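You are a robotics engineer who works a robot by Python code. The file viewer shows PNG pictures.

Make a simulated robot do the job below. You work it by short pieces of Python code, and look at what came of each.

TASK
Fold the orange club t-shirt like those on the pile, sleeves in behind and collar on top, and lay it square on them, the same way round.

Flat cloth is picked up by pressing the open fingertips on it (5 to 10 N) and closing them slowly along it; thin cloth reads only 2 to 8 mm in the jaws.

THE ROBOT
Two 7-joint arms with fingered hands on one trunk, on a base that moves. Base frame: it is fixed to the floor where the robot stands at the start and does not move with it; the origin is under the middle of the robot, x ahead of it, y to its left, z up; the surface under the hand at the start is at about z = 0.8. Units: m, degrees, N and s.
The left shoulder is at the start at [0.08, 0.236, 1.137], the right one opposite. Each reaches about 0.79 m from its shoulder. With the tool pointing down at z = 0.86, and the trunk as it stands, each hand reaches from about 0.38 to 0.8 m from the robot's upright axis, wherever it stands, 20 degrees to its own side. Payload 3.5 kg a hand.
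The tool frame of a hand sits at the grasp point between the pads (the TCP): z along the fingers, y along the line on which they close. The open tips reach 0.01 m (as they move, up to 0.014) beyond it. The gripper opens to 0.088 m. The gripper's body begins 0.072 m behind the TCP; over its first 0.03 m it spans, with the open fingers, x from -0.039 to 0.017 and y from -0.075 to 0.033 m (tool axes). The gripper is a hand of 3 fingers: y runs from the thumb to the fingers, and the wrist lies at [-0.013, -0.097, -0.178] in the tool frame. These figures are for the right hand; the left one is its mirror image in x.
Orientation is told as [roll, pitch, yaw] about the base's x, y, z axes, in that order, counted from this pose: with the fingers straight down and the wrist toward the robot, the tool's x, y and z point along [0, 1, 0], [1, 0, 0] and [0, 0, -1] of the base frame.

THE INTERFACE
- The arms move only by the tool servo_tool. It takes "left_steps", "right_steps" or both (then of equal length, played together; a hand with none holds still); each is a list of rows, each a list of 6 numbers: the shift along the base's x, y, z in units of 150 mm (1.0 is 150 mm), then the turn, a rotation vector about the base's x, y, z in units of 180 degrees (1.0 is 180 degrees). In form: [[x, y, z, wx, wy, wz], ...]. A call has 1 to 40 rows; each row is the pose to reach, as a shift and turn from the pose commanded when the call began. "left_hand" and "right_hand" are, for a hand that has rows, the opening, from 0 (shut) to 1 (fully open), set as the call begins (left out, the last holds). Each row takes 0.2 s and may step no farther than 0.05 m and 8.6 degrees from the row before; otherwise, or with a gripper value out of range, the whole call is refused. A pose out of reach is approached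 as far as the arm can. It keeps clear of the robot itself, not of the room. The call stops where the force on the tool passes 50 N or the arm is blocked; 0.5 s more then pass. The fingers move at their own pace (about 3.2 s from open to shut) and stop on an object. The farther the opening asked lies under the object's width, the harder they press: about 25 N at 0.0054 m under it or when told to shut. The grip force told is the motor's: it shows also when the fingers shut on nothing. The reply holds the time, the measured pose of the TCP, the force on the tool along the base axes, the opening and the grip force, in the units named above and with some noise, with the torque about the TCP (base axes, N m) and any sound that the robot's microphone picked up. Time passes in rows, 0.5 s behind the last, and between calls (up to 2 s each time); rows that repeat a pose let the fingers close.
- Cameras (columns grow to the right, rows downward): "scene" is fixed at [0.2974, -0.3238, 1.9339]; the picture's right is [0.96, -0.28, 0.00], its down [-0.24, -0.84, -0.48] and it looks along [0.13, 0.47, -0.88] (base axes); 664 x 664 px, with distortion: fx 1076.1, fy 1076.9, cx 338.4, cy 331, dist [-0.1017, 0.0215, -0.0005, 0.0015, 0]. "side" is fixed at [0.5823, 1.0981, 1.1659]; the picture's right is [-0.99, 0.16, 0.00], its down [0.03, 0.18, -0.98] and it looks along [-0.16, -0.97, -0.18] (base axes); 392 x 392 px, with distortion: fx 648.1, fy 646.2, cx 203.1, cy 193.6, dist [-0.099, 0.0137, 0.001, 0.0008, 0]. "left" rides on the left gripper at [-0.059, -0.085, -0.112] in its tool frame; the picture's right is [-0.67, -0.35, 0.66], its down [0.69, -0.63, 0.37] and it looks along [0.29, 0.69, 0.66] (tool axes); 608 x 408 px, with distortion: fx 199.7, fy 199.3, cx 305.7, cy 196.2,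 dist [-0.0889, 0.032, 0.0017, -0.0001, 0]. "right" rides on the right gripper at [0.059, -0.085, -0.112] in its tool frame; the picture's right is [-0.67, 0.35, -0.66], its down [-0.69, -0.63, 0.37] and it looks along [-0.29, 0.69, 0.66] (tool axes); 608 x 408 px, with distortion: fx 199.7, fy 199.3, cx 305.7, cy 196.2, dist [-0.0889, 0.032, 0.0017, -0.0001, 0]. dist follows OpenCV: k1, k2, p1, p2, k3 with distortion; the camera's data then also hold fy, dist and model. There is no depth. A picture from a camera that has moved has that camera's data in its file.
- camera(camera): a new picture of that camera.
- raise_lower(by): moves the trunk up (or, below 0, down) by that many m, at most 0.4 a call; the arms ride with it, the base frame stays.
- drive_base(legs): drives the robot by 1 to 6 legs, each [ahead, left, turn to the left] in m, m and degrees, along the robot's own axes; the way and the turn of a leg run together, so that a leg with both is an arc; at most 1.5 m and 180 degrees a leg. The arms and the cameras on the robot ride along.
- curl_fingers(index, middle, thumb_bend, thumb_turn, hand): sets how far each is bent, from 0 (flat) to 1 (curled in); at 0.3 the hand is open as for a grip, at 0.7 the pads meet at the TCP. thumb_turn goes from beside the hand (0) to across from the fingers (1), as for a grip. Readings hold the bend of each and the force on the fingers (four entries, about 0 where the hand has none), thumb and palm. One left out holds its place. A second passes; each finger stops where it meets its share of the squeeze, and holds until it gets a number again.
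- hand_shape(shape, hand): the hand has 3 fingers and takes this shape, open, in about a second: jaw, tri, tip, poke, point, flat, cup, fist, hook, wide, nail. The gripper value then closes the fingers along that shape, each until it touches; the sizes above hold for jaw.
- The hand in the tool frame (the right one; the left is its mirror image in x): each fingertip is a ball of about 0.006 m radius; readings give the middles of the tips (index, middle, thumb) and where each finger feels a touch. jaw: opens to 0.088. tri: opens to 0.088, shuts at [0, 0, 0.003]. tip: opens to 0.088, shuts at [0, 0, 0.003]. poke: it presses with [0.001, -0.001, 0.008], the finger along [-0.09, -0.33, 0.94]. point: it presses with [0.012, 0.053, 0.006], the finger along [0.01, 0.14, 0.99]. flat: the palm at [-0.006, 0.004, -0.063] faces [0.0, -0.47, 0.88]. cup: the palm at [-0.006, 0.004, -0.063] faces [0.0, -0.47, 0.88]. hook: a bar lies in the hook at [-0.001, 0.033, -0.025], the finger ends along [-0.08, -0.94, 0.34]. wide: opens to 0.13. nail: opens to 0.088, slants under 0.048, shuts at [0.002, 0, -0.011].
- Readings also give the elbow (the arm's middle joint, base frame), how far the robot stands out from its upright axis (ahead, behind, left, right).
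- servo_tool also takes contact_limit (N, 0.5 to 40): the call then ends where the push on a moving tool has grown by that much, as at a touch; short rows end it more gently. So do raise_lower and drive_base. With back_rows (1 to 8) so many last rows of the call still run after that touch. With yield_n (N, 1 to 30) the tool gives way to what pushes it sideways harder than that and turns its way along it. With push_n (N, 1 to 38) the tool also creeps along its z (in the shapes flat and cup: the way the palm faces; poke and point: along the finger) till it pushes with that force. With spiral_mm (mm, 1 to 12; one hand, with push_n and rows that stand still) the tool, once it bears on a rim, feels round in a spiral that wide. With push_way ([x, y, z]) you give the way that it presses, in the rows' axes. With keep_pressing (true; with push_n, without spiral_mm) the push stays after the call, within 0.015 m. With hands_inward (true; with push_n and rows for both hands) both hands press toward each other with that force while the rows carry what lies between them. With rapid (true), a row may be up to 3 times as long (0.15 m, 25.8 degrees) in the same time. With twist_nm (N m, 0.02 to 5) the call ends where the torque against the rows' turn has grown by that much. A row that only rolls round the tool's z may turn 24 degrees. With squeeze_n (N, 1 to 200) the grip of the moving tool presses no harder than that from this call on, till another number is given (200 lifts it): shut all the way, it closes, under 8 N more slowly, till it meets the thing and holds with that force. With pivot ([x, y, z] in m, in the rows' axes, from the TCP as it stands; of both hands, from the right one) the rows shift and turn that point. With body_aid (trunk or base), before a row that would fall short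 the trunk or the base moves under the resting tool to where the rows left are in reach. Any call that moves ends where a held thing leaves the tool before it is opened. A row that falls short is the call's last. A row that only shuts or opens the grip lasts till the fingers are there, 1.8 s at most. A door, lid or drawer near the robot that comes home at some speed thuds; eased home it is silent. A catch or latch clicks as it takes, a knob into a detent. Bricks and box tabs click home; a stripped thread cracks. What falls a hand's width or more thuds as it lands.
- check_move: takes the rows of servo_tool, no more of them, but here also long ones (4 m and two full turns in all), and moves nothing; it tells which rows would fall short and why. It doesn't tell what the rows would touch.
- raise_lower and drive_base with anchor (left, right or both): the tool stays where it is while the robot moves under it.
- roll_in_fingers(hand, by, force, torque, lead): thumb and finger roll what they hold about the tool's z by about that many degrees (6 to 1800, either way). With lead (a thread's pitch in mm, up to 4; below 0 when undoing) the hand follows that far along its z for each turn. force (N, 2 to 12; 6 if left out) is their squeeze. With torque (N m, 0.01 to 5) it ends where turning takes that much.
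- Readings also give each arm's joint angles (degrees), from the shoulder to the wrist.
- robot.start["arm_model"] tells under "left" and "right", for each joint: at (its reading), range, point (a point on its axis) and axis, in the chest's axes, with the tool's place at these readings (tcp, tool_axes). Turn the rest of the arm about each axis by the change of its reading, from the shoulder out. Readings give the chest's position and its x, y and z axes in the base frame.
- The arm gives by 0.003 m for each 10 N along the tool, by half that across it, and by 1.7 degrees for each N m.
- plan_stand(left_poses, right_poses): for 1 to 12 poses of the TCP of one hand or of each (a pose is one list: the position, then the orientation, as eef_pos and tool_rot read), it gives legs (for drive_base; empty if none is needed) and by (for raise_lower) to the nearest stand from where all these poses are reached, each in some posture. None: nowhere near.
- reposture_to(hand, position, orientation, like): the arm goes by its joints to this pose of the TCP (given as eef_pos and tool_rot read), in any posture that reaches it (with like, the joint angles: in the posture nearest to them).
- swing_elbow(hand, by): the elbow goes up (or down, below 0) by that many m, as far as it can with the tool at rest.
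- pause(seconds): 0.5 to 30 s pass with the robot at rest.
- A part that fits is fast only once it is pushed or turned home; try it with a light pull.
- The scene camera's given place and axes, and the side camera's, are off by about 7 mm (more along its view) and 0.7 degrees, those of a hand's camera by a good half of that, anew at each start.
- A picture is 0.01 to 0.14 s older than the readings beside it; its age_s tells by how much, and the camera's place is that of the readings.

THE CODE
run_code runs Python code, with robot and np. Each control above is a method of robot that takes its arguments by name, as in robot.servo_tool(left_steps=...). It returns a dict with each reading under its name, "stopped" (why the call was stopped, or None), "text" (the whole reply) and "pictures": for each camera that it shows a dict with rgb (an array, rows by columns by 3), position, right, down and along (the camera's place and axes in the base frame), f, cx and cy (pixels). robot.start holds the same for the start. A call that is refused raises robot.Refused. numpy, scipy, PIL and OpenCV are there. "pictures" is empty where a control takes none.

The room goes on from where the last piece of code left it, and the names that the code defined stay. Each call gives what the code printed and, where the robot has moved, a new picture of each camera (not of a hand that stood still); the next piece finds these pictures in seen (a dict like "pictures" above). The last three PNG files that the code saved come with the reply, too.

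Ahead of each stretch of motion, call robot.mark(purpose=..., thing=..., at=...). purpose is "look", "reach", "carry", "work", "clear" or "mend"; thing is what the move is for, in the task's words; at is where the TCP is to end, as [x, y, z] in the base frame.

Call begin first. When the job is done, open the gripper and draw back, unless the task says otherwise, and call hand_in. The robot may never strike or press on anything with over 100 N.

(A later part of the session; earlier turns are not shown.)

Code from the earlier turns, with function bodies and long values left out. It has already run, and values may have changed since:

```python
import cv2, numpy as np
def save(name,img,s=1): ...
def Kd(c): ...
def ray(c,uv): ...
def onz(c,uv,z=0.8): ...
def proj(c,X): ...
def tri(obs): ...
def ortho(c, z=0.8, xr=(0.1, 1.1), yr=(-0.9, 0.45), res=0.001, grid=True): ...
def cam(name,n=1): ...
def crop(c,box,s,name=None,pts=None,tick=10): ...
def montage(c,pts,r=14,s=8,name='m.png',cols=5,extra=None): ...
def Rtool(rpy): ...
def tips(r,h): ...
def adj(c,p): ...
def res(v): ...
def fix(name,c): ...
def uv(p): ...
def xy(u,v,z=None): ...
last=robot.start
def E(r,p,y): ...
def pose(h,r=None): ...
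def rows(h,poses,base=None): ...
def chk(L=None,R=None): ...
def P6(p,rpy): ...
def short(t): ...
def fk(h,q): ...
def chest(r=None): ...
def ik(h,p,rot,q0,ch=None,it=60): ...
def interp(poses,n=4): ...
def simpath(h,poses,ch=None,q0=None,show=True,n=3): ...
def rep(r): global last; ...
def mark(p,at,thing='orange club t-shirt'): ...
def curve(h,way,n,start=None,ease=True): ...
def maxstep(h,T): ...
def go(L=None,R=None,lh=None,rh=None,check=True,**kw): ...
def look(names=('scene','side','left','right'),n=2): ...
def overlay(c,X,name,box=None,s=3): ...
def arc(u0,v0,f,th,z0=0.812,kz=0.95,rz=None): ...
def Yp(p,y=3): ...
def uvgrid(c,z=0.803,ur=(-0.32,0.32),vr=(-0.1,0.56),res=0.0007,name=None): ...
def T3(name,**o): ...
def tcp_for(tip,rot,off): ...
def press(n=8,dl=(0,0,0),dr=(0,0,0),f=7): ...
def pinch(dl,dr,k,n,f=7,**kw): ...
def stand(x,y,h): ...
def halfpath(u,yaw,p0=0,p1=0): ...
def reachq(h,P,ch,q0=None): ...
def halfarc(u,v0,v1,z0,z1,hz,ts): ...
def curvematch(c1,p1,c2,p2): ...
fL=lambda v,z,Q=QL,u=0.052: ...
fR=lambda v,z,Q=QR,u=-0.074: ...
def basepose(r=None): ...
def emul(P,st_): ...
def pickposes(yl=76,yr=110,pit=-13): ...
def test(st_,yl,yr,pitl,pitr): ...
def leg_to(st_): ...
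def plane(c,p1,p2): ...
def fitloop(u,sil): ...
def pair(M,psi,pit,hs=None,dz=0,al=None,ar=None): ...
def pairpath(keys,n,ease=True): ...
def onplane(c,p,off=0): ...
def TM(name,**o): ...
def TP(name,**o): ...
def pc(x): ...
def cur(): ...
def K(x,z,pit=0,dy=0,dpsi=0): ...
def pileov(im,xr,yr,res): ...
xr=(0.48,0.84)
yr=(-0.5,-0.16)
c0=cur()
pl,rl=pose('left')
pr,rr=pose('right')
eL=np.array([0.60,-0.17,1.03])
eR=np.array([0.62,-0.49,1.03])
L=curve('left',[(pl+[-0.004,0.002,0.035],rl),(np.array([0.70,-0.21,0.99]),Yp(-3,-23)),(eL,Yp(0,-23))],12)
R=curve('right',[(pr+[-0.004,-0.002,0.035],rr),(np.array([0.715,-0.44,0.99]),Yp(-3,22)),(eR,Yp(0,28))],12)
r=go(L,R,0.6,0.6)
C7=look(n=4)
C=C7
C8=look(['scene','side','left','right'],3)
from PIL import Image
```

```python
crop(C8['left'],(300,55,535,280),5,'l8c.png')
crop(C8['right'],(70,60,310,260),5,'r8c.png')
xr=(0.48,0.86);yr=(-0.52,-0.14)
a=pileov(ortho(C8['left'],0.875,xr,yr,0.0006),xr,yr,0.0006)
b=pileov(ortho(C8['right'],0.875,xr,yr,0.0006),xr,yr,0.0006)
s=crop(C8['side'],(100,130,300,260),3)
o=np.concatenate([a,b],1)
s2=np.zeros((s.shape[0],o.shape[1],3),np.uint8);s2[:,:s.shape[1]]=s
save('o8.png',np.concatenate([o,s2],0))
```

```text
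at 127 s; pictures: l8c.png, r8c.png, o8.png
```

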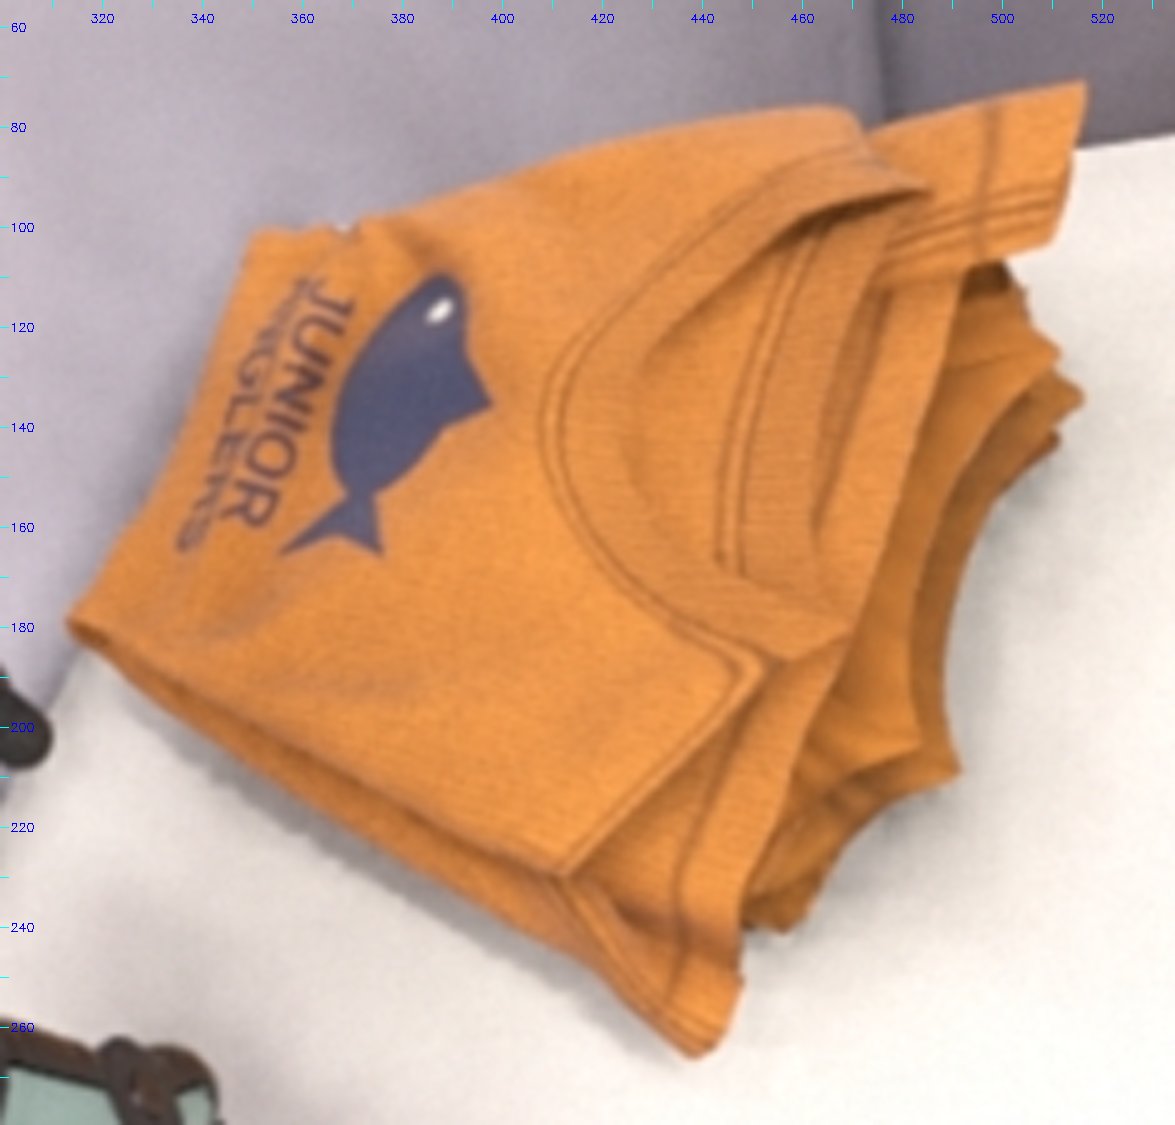

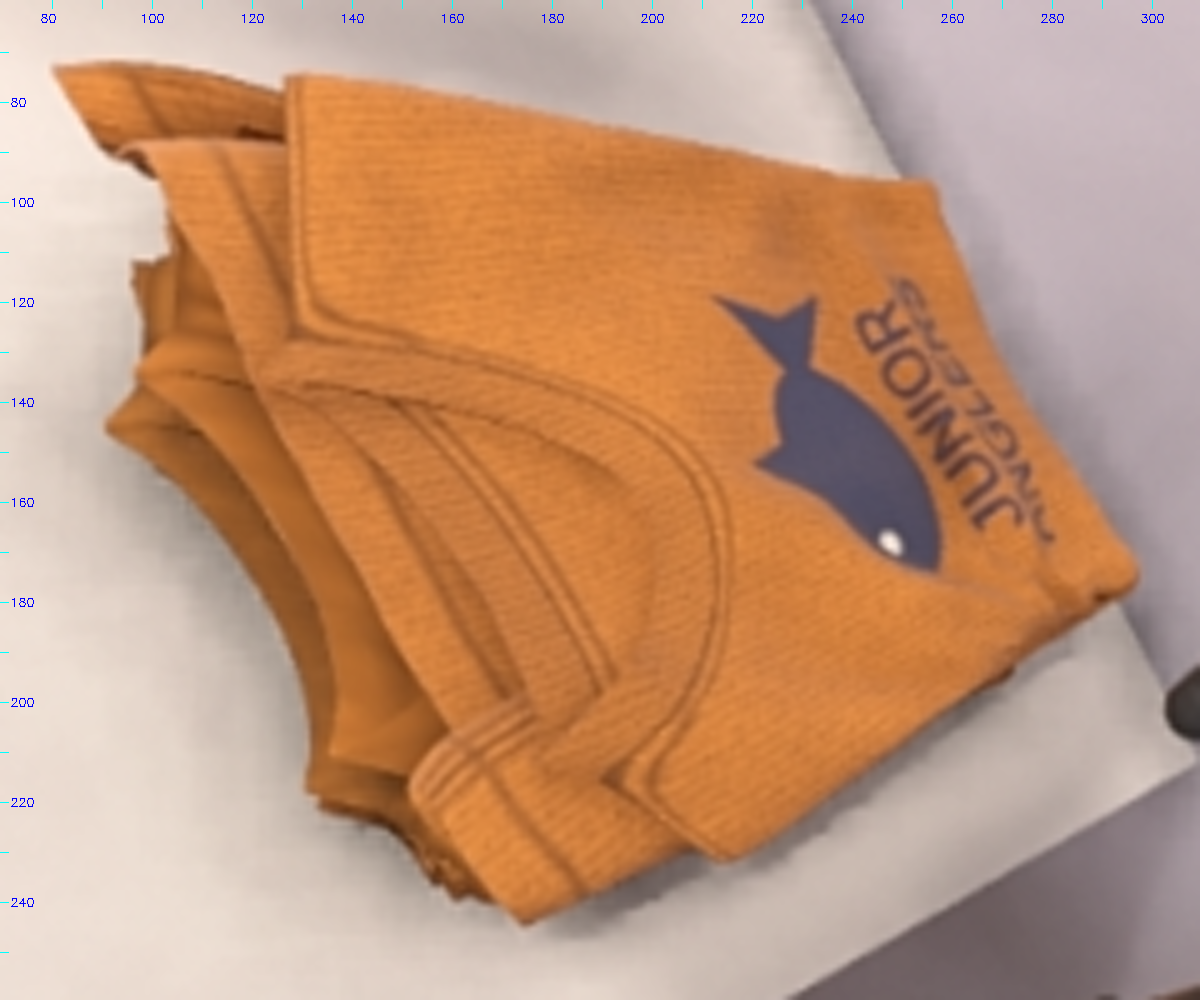

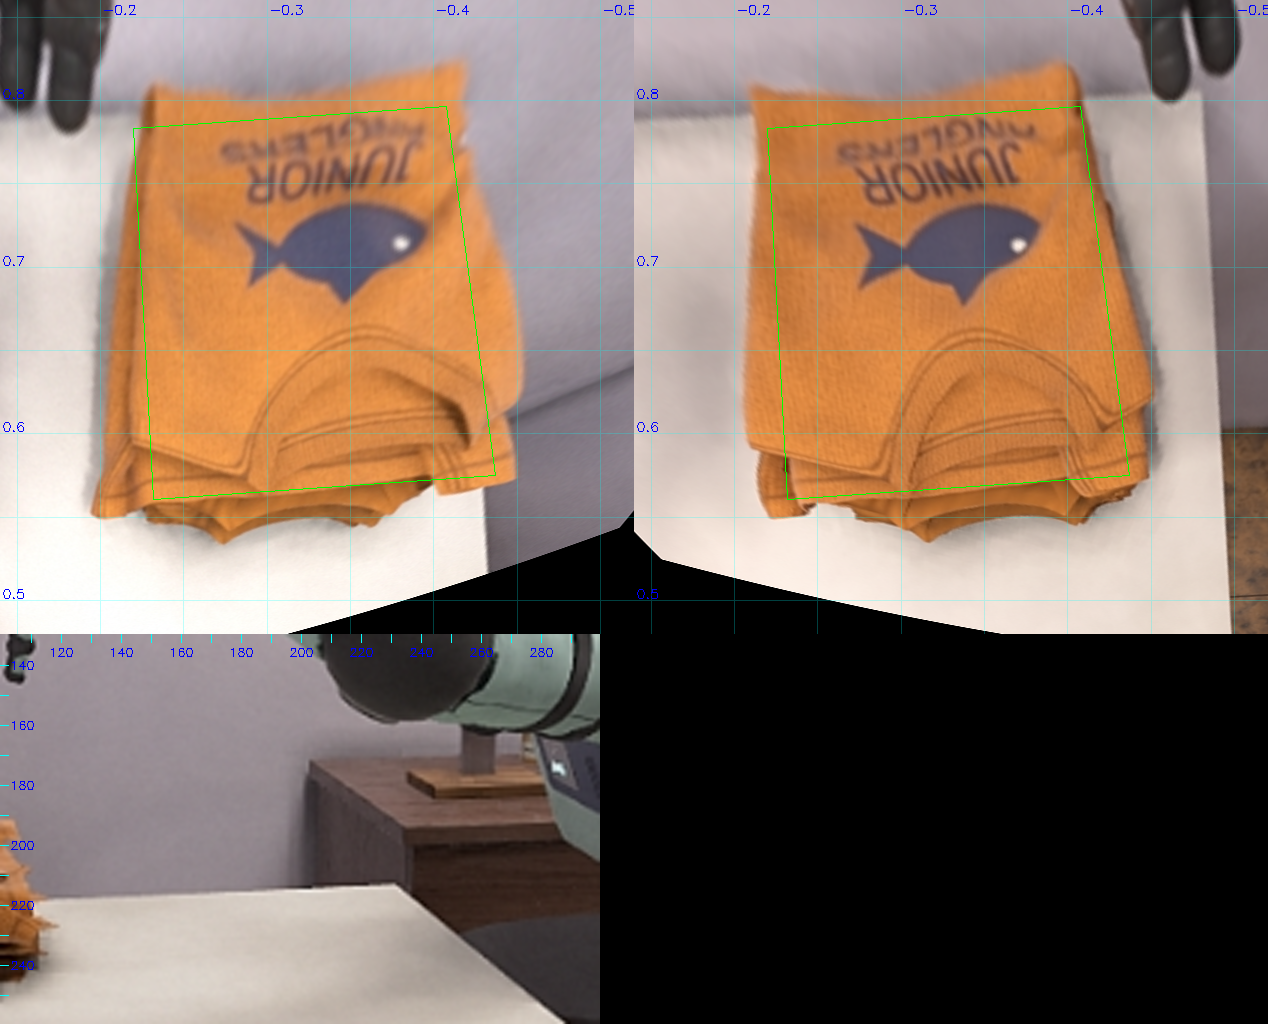

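```python
crop(C8['side'],(0,170,140,270),8,'s8c.png')
print(pose('left')[0],pose('right')[0])
print(last['text'][:2500])
```

```text
[ 0.599  -0.1699  1.0304] [ 0.6184 -0.4908  1.0302]
clock: 126.6
left_eef_pos: [0.599, -0.1699, 1.0304]
left_tool_rot: [0.1, 0.0, -22.8]
left_ft_force: [-0.9, -0.5, 1.8]
left_wrist_torque: [-0.01, 0.02, 0.12]
left_grip_width: 0.0512
left_gripper_force: 0.1
left_shape: jaw
left_bend: [0.46, 0.46, 0.49, 1.0]
left_finger forces: [0.0, 0.0, 0.0, 0.0, 0.1, 0.0]
left_fingertips: [[-0.0059, 0.0324, 0.0036], [0.0087, 0.0319, 0.003], [-0.0007, -0.0325, 0.0018]]
left_joint angles: [100.7, 64.0, -43.8, 97.2, 113.1, -105.0, 64.8]
left_elbow: [0.357, 0.08, 1.073]
right_eef_pos: [0.6184, -0.4908, 1.0302]
right_tool_rot: [-0.3, 0.0, 28.2]
right_ft_force: [-0.9, 0.1, -0.8]
right_wrist_torque: [0.1, 0.0, -0.08]
right_grip_width: 0.0512
right_gripper_force: 0.1
right_shape: jaw
right_bend: [0.46, 0.46, 0.48, 1.0]
right_finger forces: [0.1, 0.1, 0.0, 0.0, 0.1, 0.0]
right_fingertips: [[0.0051, 0.0322, 0.003], [-0.0084, 0.0323, 0.0047], [0.0001, -0.0329, 0.002]]
right_joint angles: [116.3, 70.2, -69.1, 93.1, 117.6, -84.6, 49.8]
right_elbow: [0.347, -0.75, 1.129]
left joints allow a turn about the tool's z of: [80.0, -110.0]
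right joints allow a turn about the tool's z of: [110.0, -70.0]
trunk travel left (down, up): [-0.108, 0.346]
robot x, y, heading: [-0.0016, -0.3388, 0.8]
stands out: [0.68, 0.25, 0.49, 0.48]
chest position: [0.0645, -0.3366, 1.0202]
chest axes: [[0.9501, 0.0132, -0.3117], [-0.0139, 0.9999, 0.0001], [0.3117, 0.0042, 0.9502]]
at 127 s; pictures: s8c.png
```

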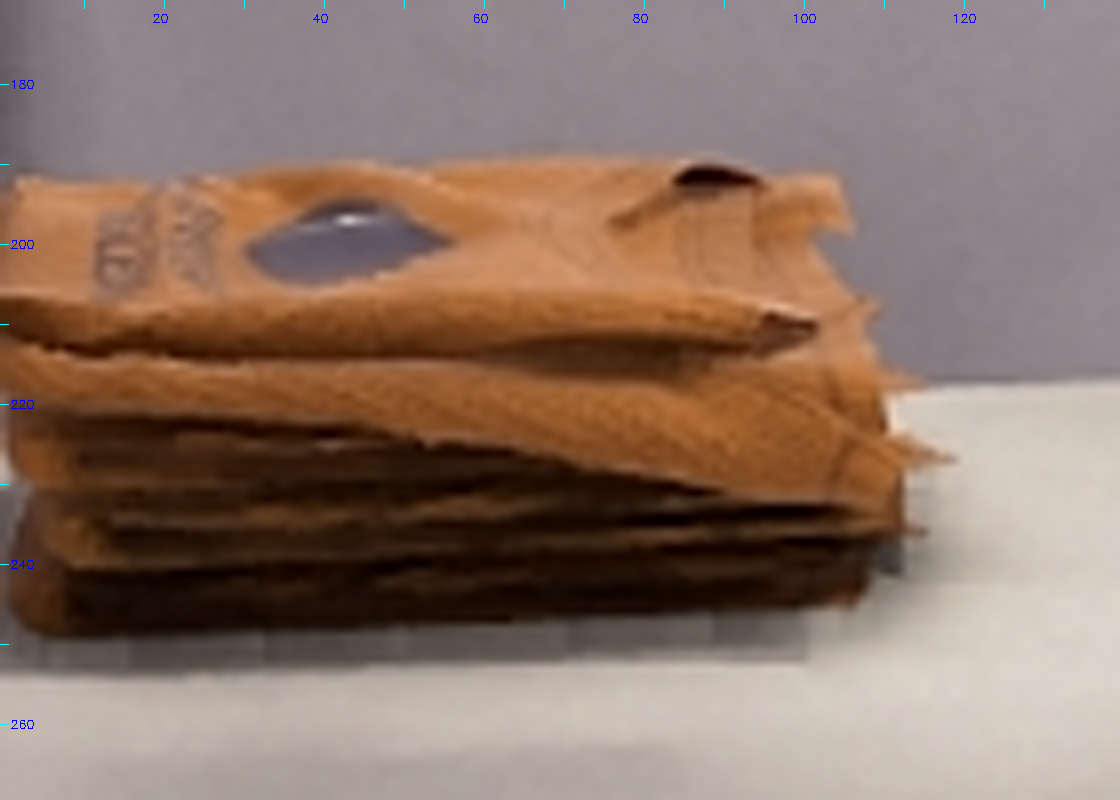

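```python
C9=look(['side','left','right'],8)
crop(C9['left'],(385,200,475,280),12,'l9c.png',tick=5)
crop(C9['right'],(72,60,150,130),13,'r9c.png',tick=5)
crop(C9['side'],(55,200,125,250),15,'s9c.png',tick=5)
for k in C9: print(k,C9[k]['position'])
```

```text
side [0.583  1.1    1.1675]
left [ 0.5023 -0.191   1.1372]
right [ 0.5151 -0.4785  1.1394]
at 127 s; pictures: l9c.png, r9c.png, s9c.png
```

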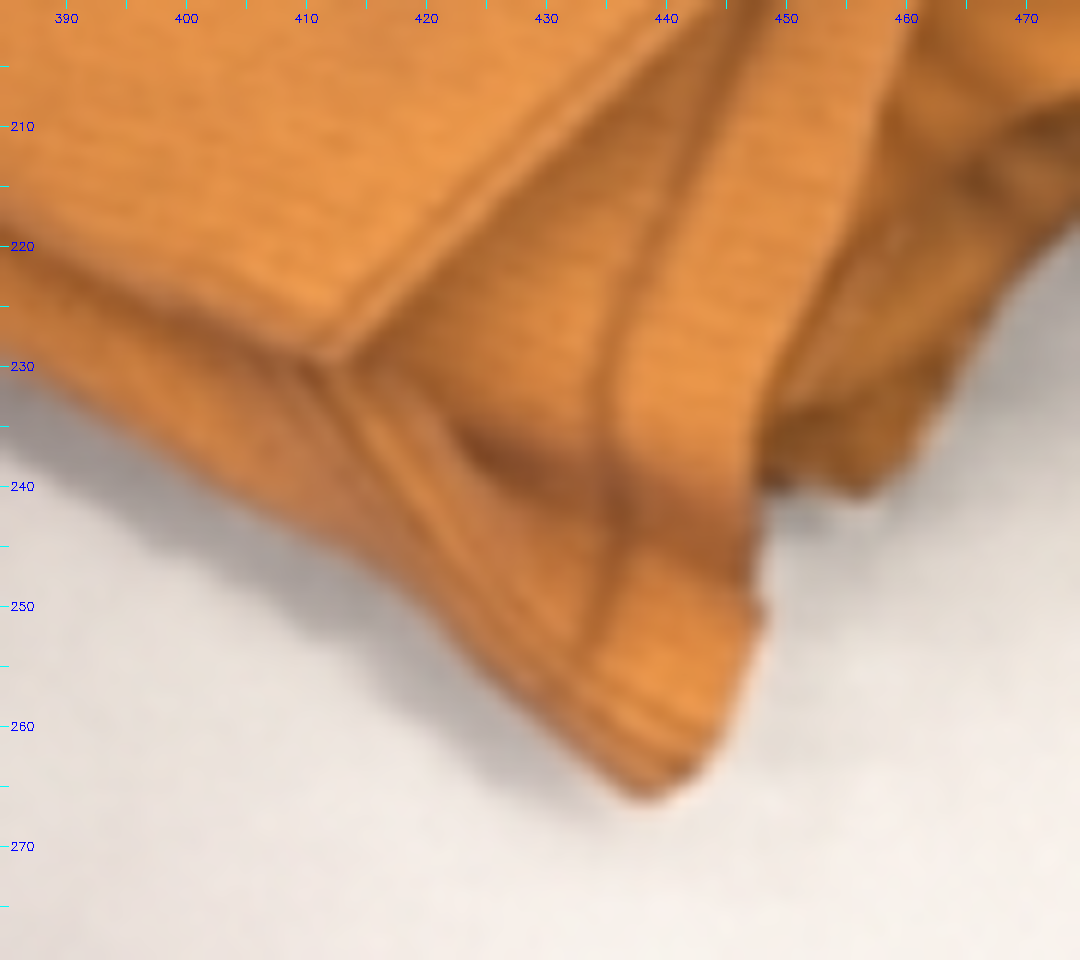

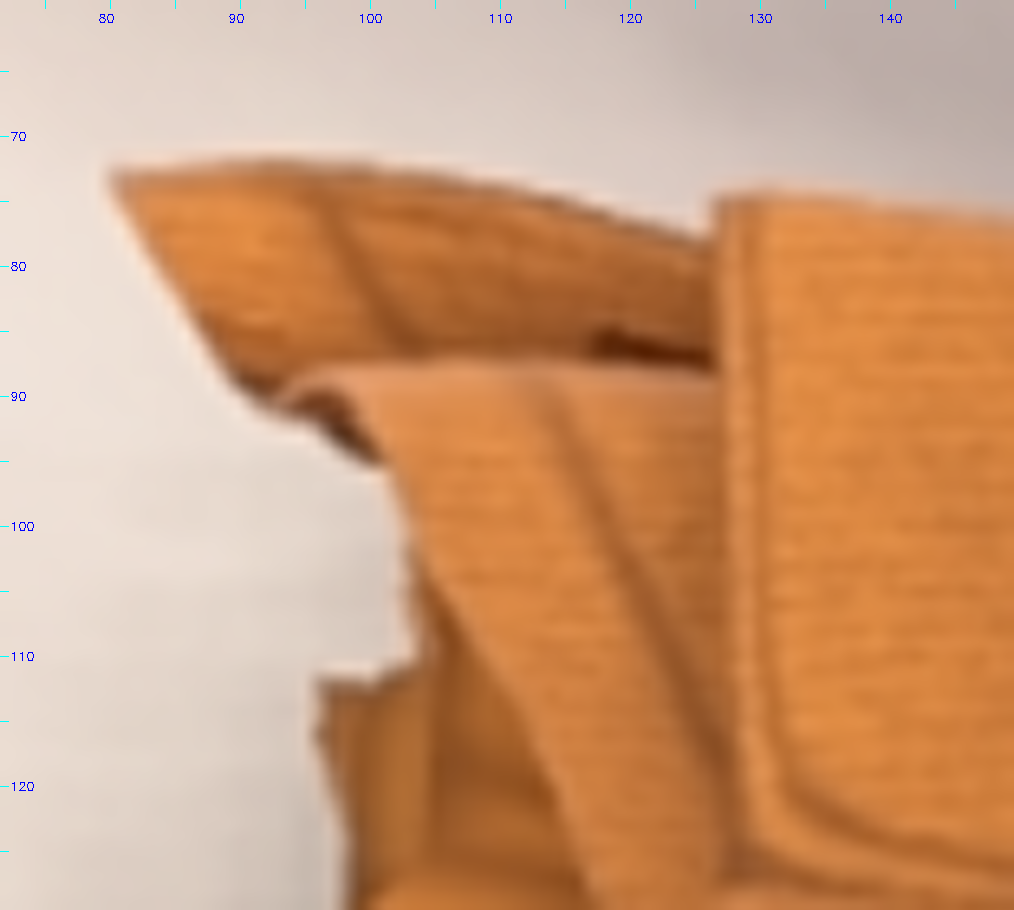

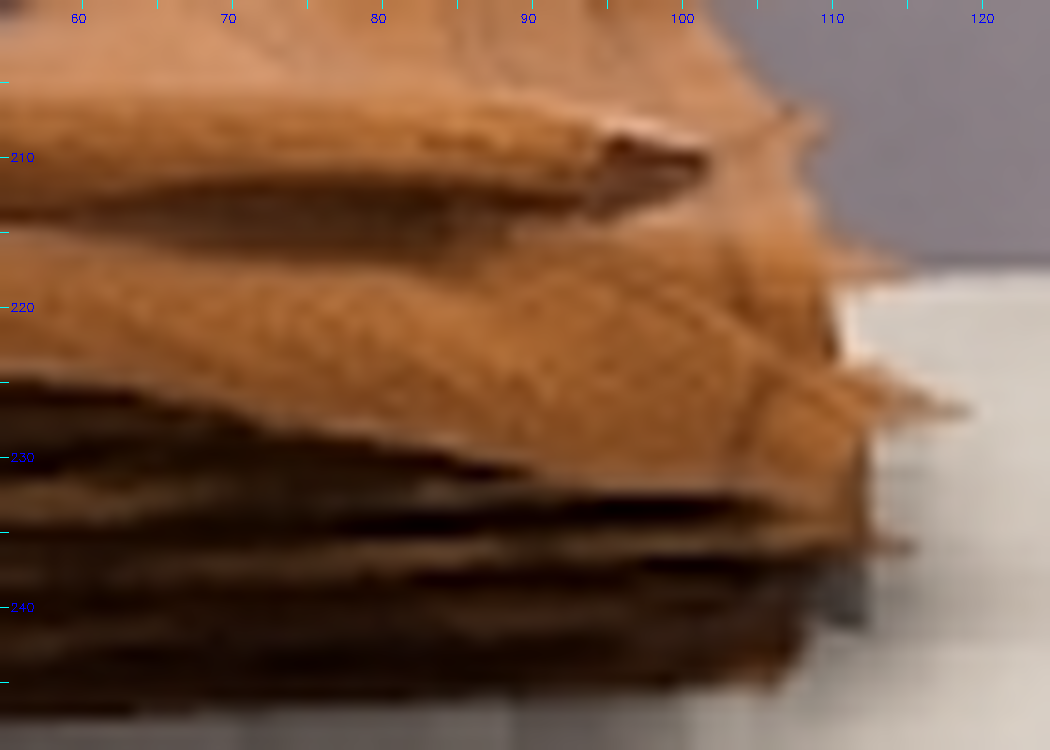

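```python
l,r,s=C9['left'],C9['right'],C9['side']
def T(n,*o):
    X,e=tri(list(o)); print(n,X.round(4),e); return X
T('shoulder corner',(l,(411,229.5)),(r,(126.5,75)),(s,(94,210)))
T('shoulder corner lr',(l,(411,229.5)),(r,(126.5,75)))
T('seam at hem',(l,(444,261.5)),(r,(80.5,73)),(s,(112,227)))
T('seam at hem lr',(l,(444,261.5)),(r,(80.5,73)))
T('seam x stitch',(l,(433,255)),(r,(96,74)),(s,(105,223)))
T('valley at hem',(l,(447.5,249)),(r,(90,90)))
T('ridge at hem',(l,(448,234)),(r,(99,89)),(s,(109,216)))
T('ridge stitch',(l,(435,232)),(r,(112,88)),(s,(103,216)))
T('outer hem',(l,(438.5,266)),(s,(110,232)))
for a,b in [((420,250),(92,231.5)),((400,241),(75,228)),((385,230),(62,225))]:
    print(a,[onz(l,[a],z)[0].round(3) for z in (0.83,0.85)]); T(' low edge',(l,a),(s,b))
T('pile corner',(l,(457,241)),(r,(96,112)))
T('L collar tip',(l,(469,181)),(r,(122,135)))
T('R shoulder',(l,(468,77)),(r,(215,232)))
T('R hem corner',(l,(517,71)),(r,(175,244)))
T('R flap tip',(l,(510,103)),(r,(152,218)))
T('far L',(l,(313,179)),(r,(256,96)))
T('far R',(l,(350,101)),(r,(297,175)))
```

```text
shoulder corner [ 0.5907 -0.2182  0.8834] [0.0022, 0.0019, 0.0003]
shoulder corner lr [ 0.5908 -0.2182  0.8834] [0.0021, 0.0021]
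seam at hem [ 0.5535 -0.2013  0.8515] [0.0018, 0.0023, 0.0019]
seam at hem lr [ 0.5523 -0.2029  0.8562] [0.0003, 0.0003]
seam x stitch [ 0.5662 -0.2031  0.8587] [0.0012, 0.0017, 0.0026]
valley at hem [ 0.5559 -0.2188  0.8477] [0.0011, 0.0011]
ridge at hem [ 0.56   -0.2328  0.8666] [0.0003, 0.0004, 0.0003]
ridge stitch [ 0.5725 -0.229   0.8677] [0.0002, 0.0001, 0.0003]
outer hem [ 0.5587 -0.1955  0.841 ] [0.0005, 0.0005]
(420, 250) [array([ 0.589, -0.203,  0.83 ]), array([ 0.583, -0.202,  0.85 ])]
 low edge [ 0.5908 -0.203   0.8401] [0.005, 0.005]
(400, 241) [array([ 0.618, -0.201,  0.83 ]), array([ 0.611, -0.201,  0.85 ])]
 low edge [ 0.6213 -0.2014  0.8472] [0.009, 0.009]
(385, 230) [array([ 0.647, -0.206,  0.83 ]), array([ 0.637, -0.205,  0.85 ])]
 low edge [ 0.647  -0.2056  0.8524] [0.0097, 0.0097]
pile corner [ 0.5553 -0.2354  0.8266] [0.0005, 0.0005]
L collar tip [ 0.5644 -0.3003  0.8704] [0.0001, 0.0001]
R shoulder [ 0.6222 -0.4515  0.8735] [0.0008, 0.0008]
R hem corner [ 0.5733 -0.4482  0.8757] [0.0011, 0.0011]
R flap tip [ 0.5642 -0.4095  0.868 ] [0.0001, 0.0001]
far L [ 0.7878 -0.2281  0.8925] [0.0005, 0.0005]
far R [ 0.8055 -0.4052  0.8885] [0.0014, 0.0014]
at 127 s; pictures: none, as the robot has not moved
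```

```python
Rs=E(-45,0,0)*E(0,-12,0)
p0=np.array([0.564,-0.180,0.829])
L=curve('left',[(np.array([0.575,-0.150,0.90]),E(-30,0,-8)*E(0,-8,0)),(np.array([0.565,-0.160,0.843]),E(-42,0,0)*E(0,-12,0)),(p0,Rs)],14)
# the tuck, checked ahead
W=[(np.array([0.564,-0.203,0.829]),Rs),(np.array([0.564,-0.210,0.862]),Rs),(np.array([0.564,-0.226,0.884]),E(-35,0,0)*E(0,-12,0)),(np.array([0.565,-0.256,0.885]),E(-15,0,0)*E(0,-12,0))]
L2=curve('left',W,14,start=(p0,Rs))
print(robot.check_move(left_steps=rows('left',L+L2))['text'][:900])
```

```text
every row is in reach
left fingertips at the last pose, as now bent (base frame): [[0.598, -0.261, 0.889], [0.597, -0.247, 0.886], [0.534, -0.259, 0.876]]
at 127 s; pictures: scene, side
```

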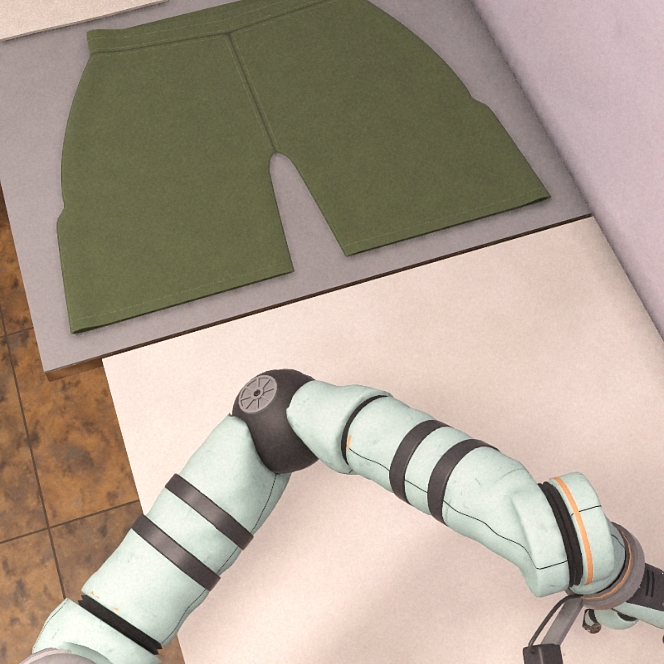

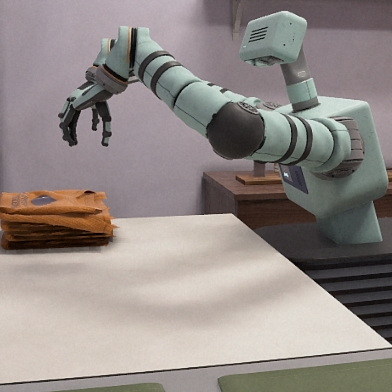

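```python
mark('mend',p0,'hem corner of the orange club t-shirt')
r_=go(L,None,lh=0.04,check=False)
print(tips(r_,'left').round(4))
C10=look(['side','left','right'],3)
crop(C10['side'],(40,170,160,260),9,'s10.png')
crop(C10['right'],(40,20,200,160),7,'r10.png')
crop(C10['left'],(150,40,520,330),3,'l10.png',tick=20)
```

```text
t 129.8 stopped: None
  l [ 0.5644 -0.1806  0.8288] uv [ 0.0227 -0.0011] [-45.7, -8.7, 8.3] F [-0.5, -0.5, 1.2] w 0.0039 gf 0.1 ff [0.0, 0.0, 0.0, 0.0, 0.1, 0.0] q [ 41.  62. -25. 123.  54. -52.  96.]
  r [ 0.6191 -0.4898  1.0302] uv [ 0.0613 -0.3127] [-0.1, 0.0, 28.1] F [-1.2, 0.0, 0.2] w 0.0512 gf 0.0 ff [0.0, 0.0, 0.0, 0.0, 0.0, 0.1] q [116.  70. -69.  93. 118. -84.  50.]
[[ 0.5723 -0.1862  0.8309]
 [ 0.5727 -0.1746  0.8221]
 [ 0.5568 -0.1831  0.8268]]
at 130 s; pictures: scene, left, side, s10.png, r10.png, l10.png
```

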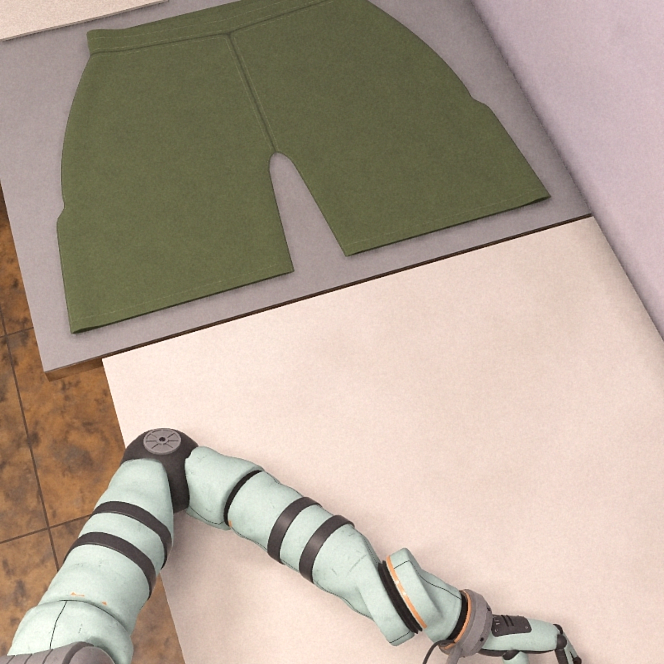

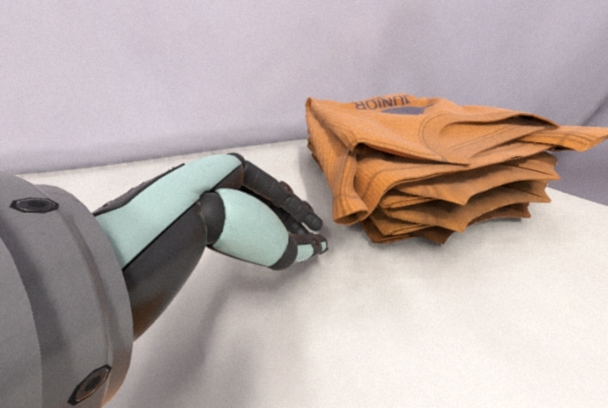

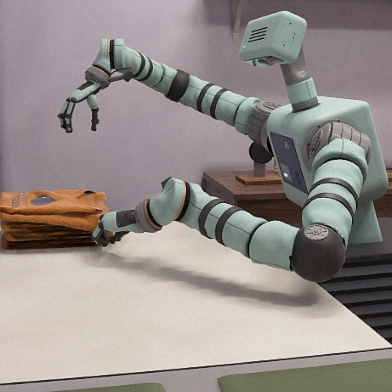

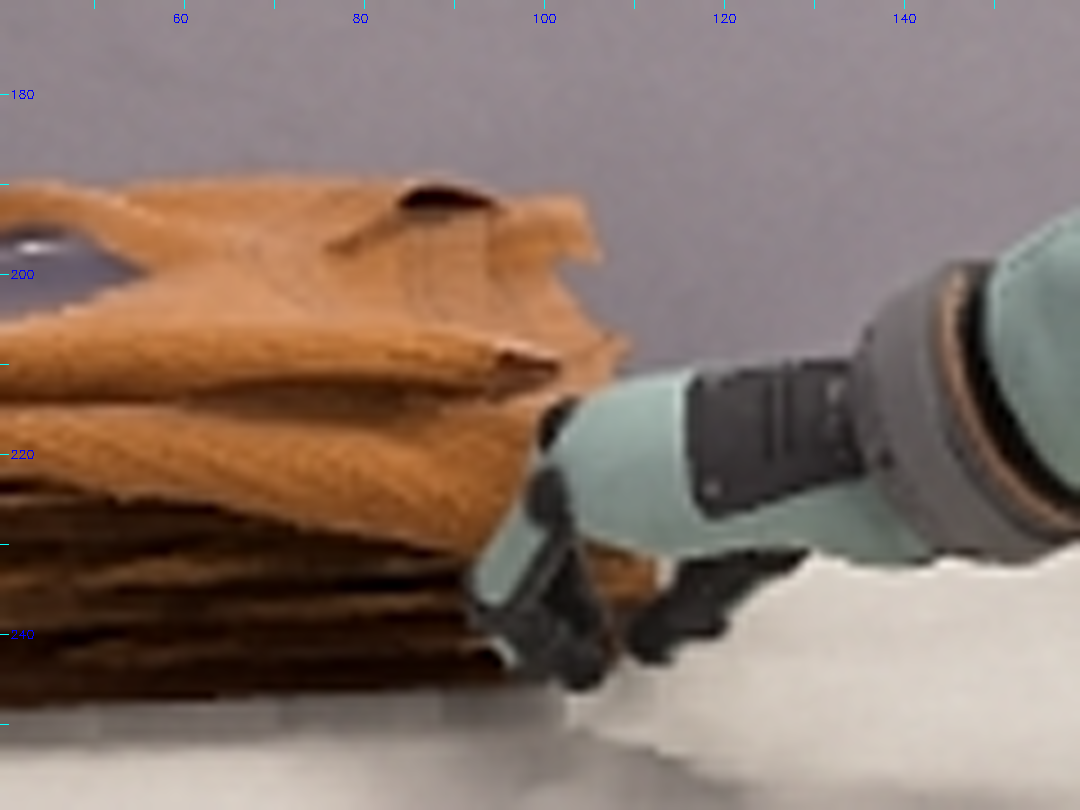

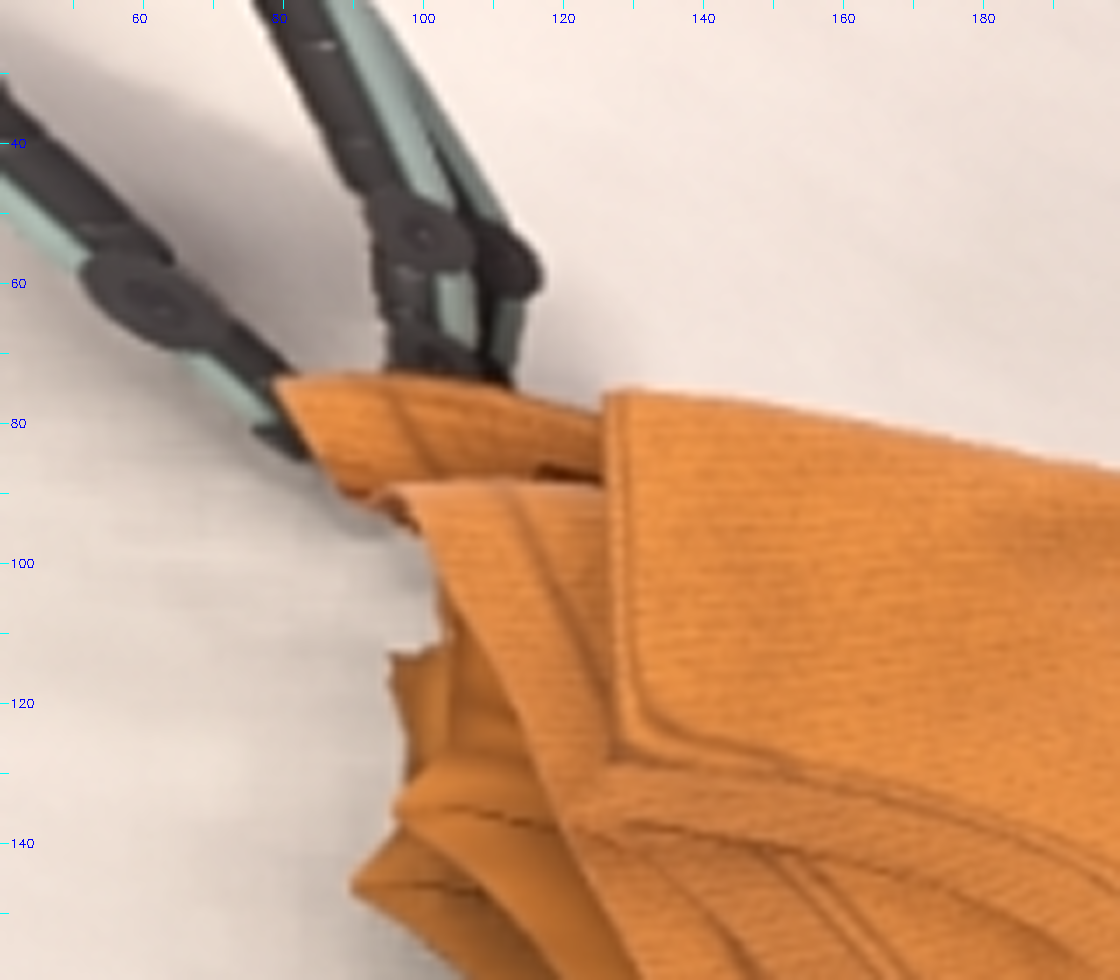

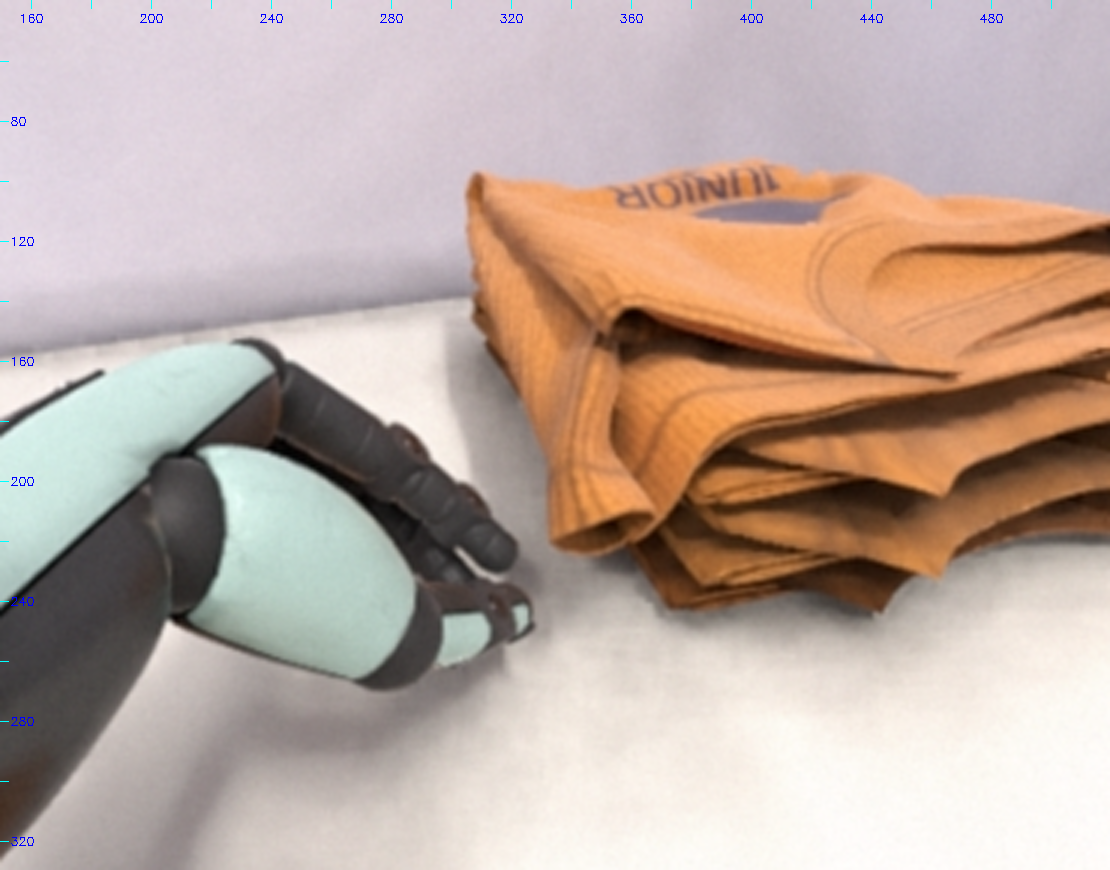

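```python
print(r_['left_elbow'])
W=[(np.array([0.565,-0.201,0.828]),Rs),(np.array([0.565,-0.208,0.860]),Rs),(np.array([0.564,-0.224,0.884]),E(-37,0,0)*E(0,-12,0)),(np.array([0.564,-0.252,0.886]),E(-20,0,0)*E(0,-12,0))]
L2=curve('left',W,15)
mark('mend',W[-1][0],'hem corner of the orange club t-shirt')
r_=go(L2,None)
print(tips(r_,'left').round(4),r_['left_elbow'])
C11=look(['side','left','right'],3)
crop(C11['side'],(0,160,160,260),7,'s11.png')
crop(C11['right'],(60,40,310,260),4.5,'r11.png')
crop(C11['left'],(200,40,570,330),3,'l11.png',tick=20)
```

```text
[0.236, 0.145, 0.881]
t 133.2 stopped: None
  l [ 0.5642 -0.2516  0.8857] uv [ 0.0188 -0.072 ] [-20.3, -11.1, 4.2] F [-0.7, 1.9, 0.9] w 0.0039 gf 0.1 ff [0.0, 0.1, 0.0, 0.0, 0.1, 0.0] q [  73.   53.  -42.  125.   68. -100.  114.]
  r [ 0.6191 -0.4905  1.0302] uv [ 0.0612 -0.3134] [-0.1, 0.0, 28.1] F [-1.1, -0.1, 0.2] w 0.0512 gf 0.0 ff [0.1, 0.0, 0.0, 0.0, 0.0, 0.0] q [116.  70. -69.  93. 118. -84.  50.]
[[ 0.5721 -0.2575  0.8852]
 [ 0.5725 -0.2433  0.8822]
 [ 0.5566 -0.2531  0.8829]] [0.351, 0.074, 0.936]
at 133 s; pictures: scene, left, side, s11.png, r11.png, l11.png
```

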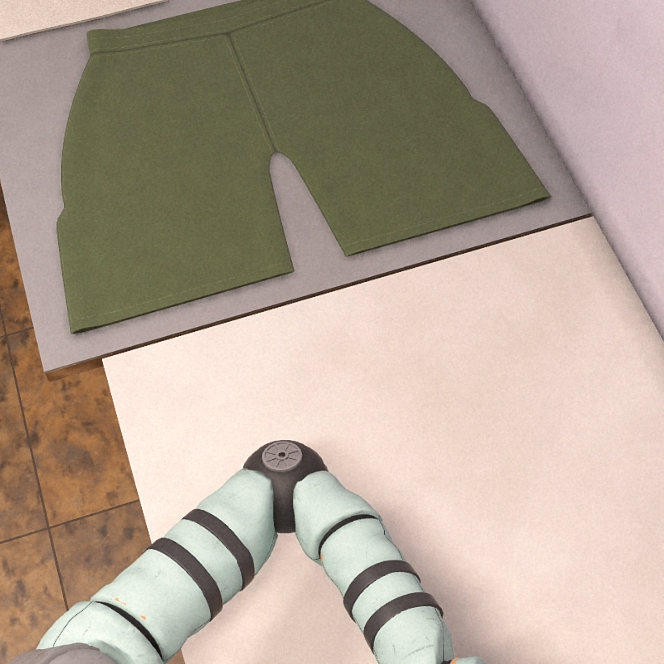

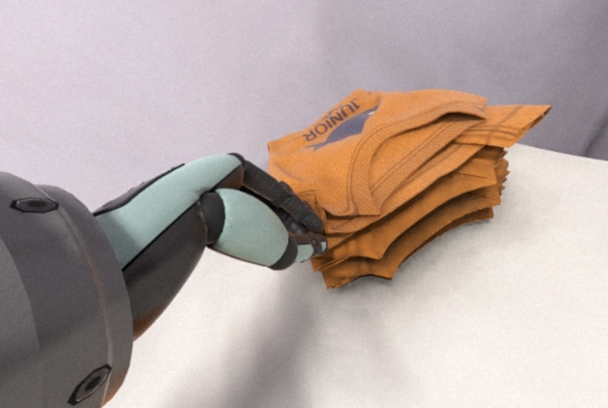

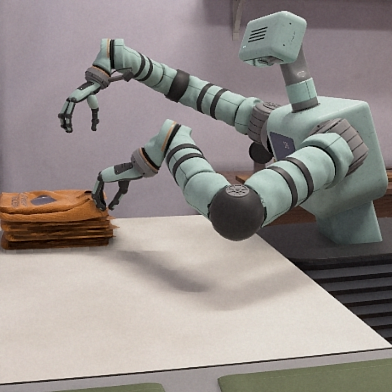

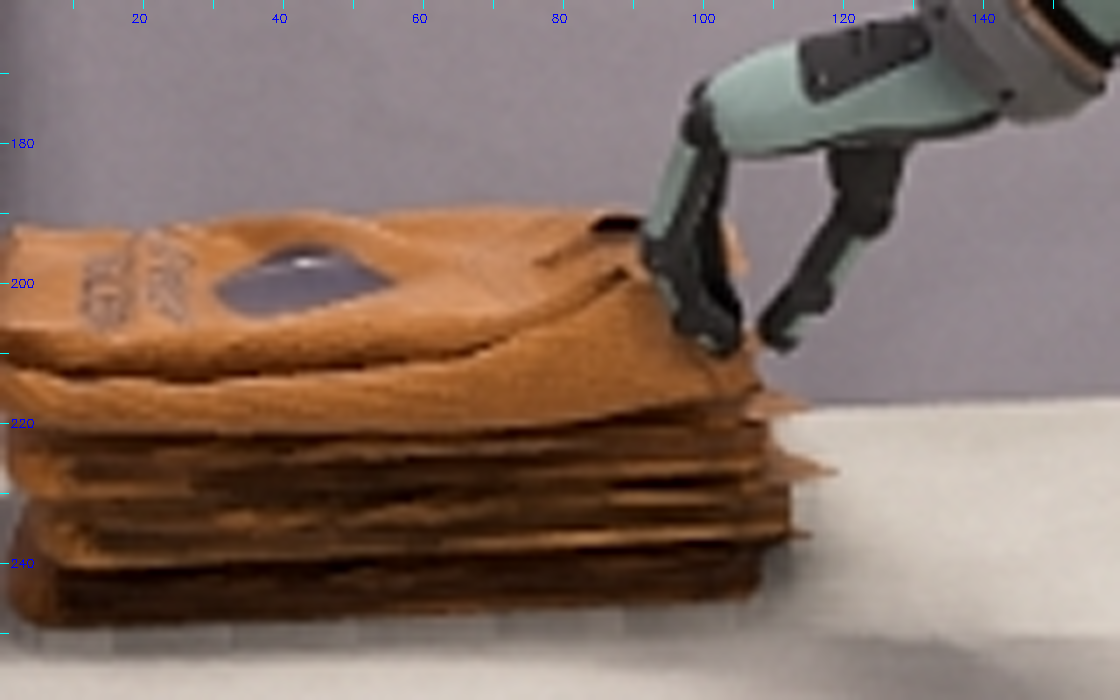

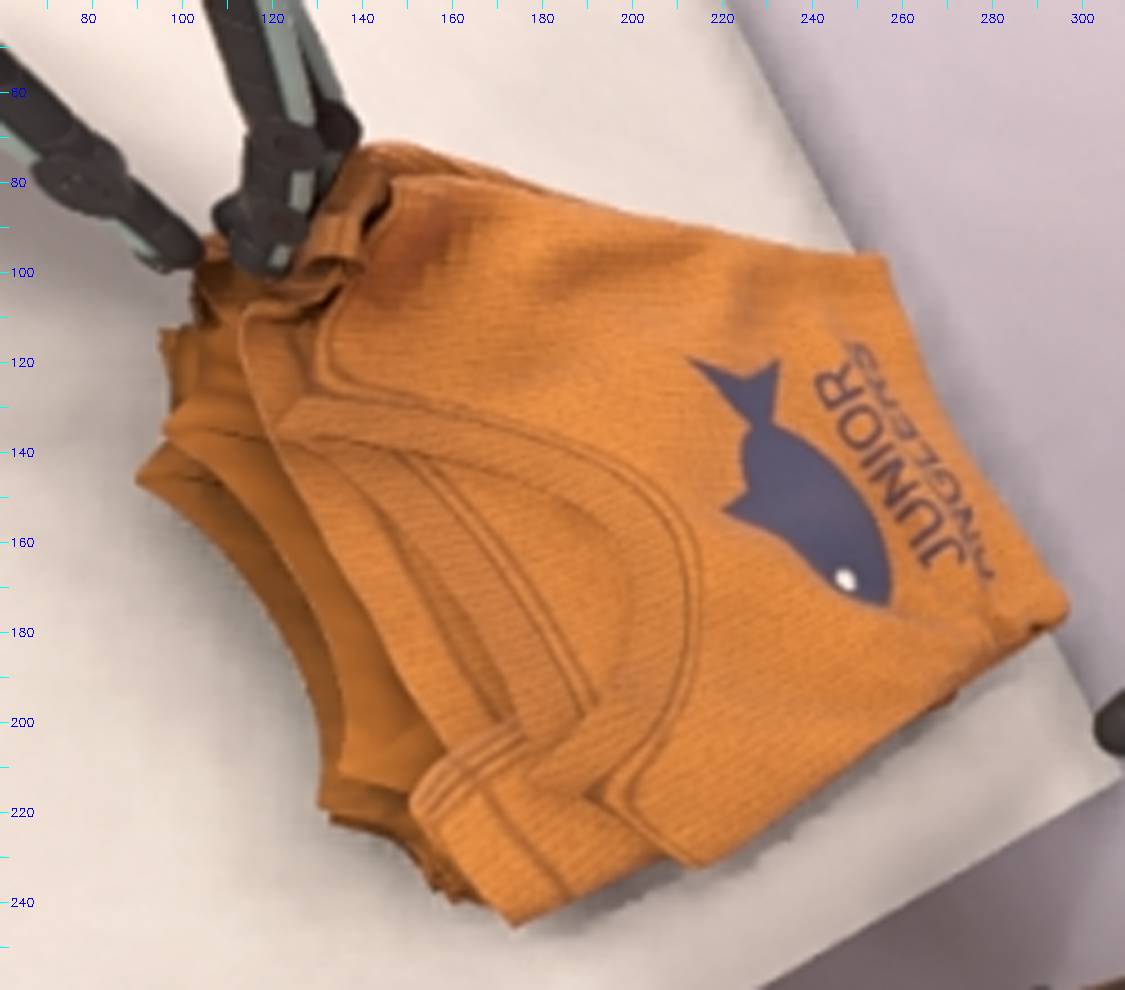

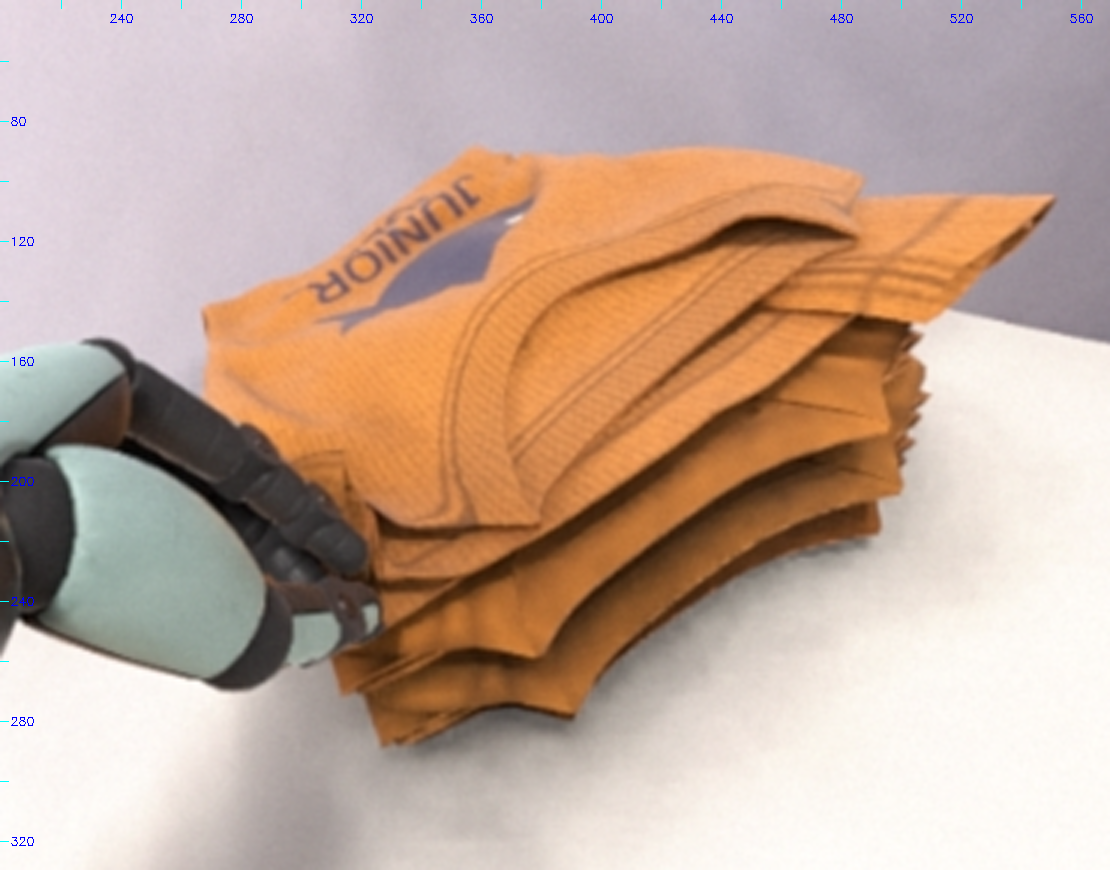

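```python
C11=look(['side','left','right'],8)
crop(C11['side'],(50,180,125,235),14,'s11.png',tick=5)
crop(C11['right'],(90,55,185,135),11,'r11.png',tick=5)
crop(C11['left'],(260,160,380,270),9,'l11.png',tick=5)
```

```text
at 133 s; pictures: s11.png, r11.png, l11.png
```

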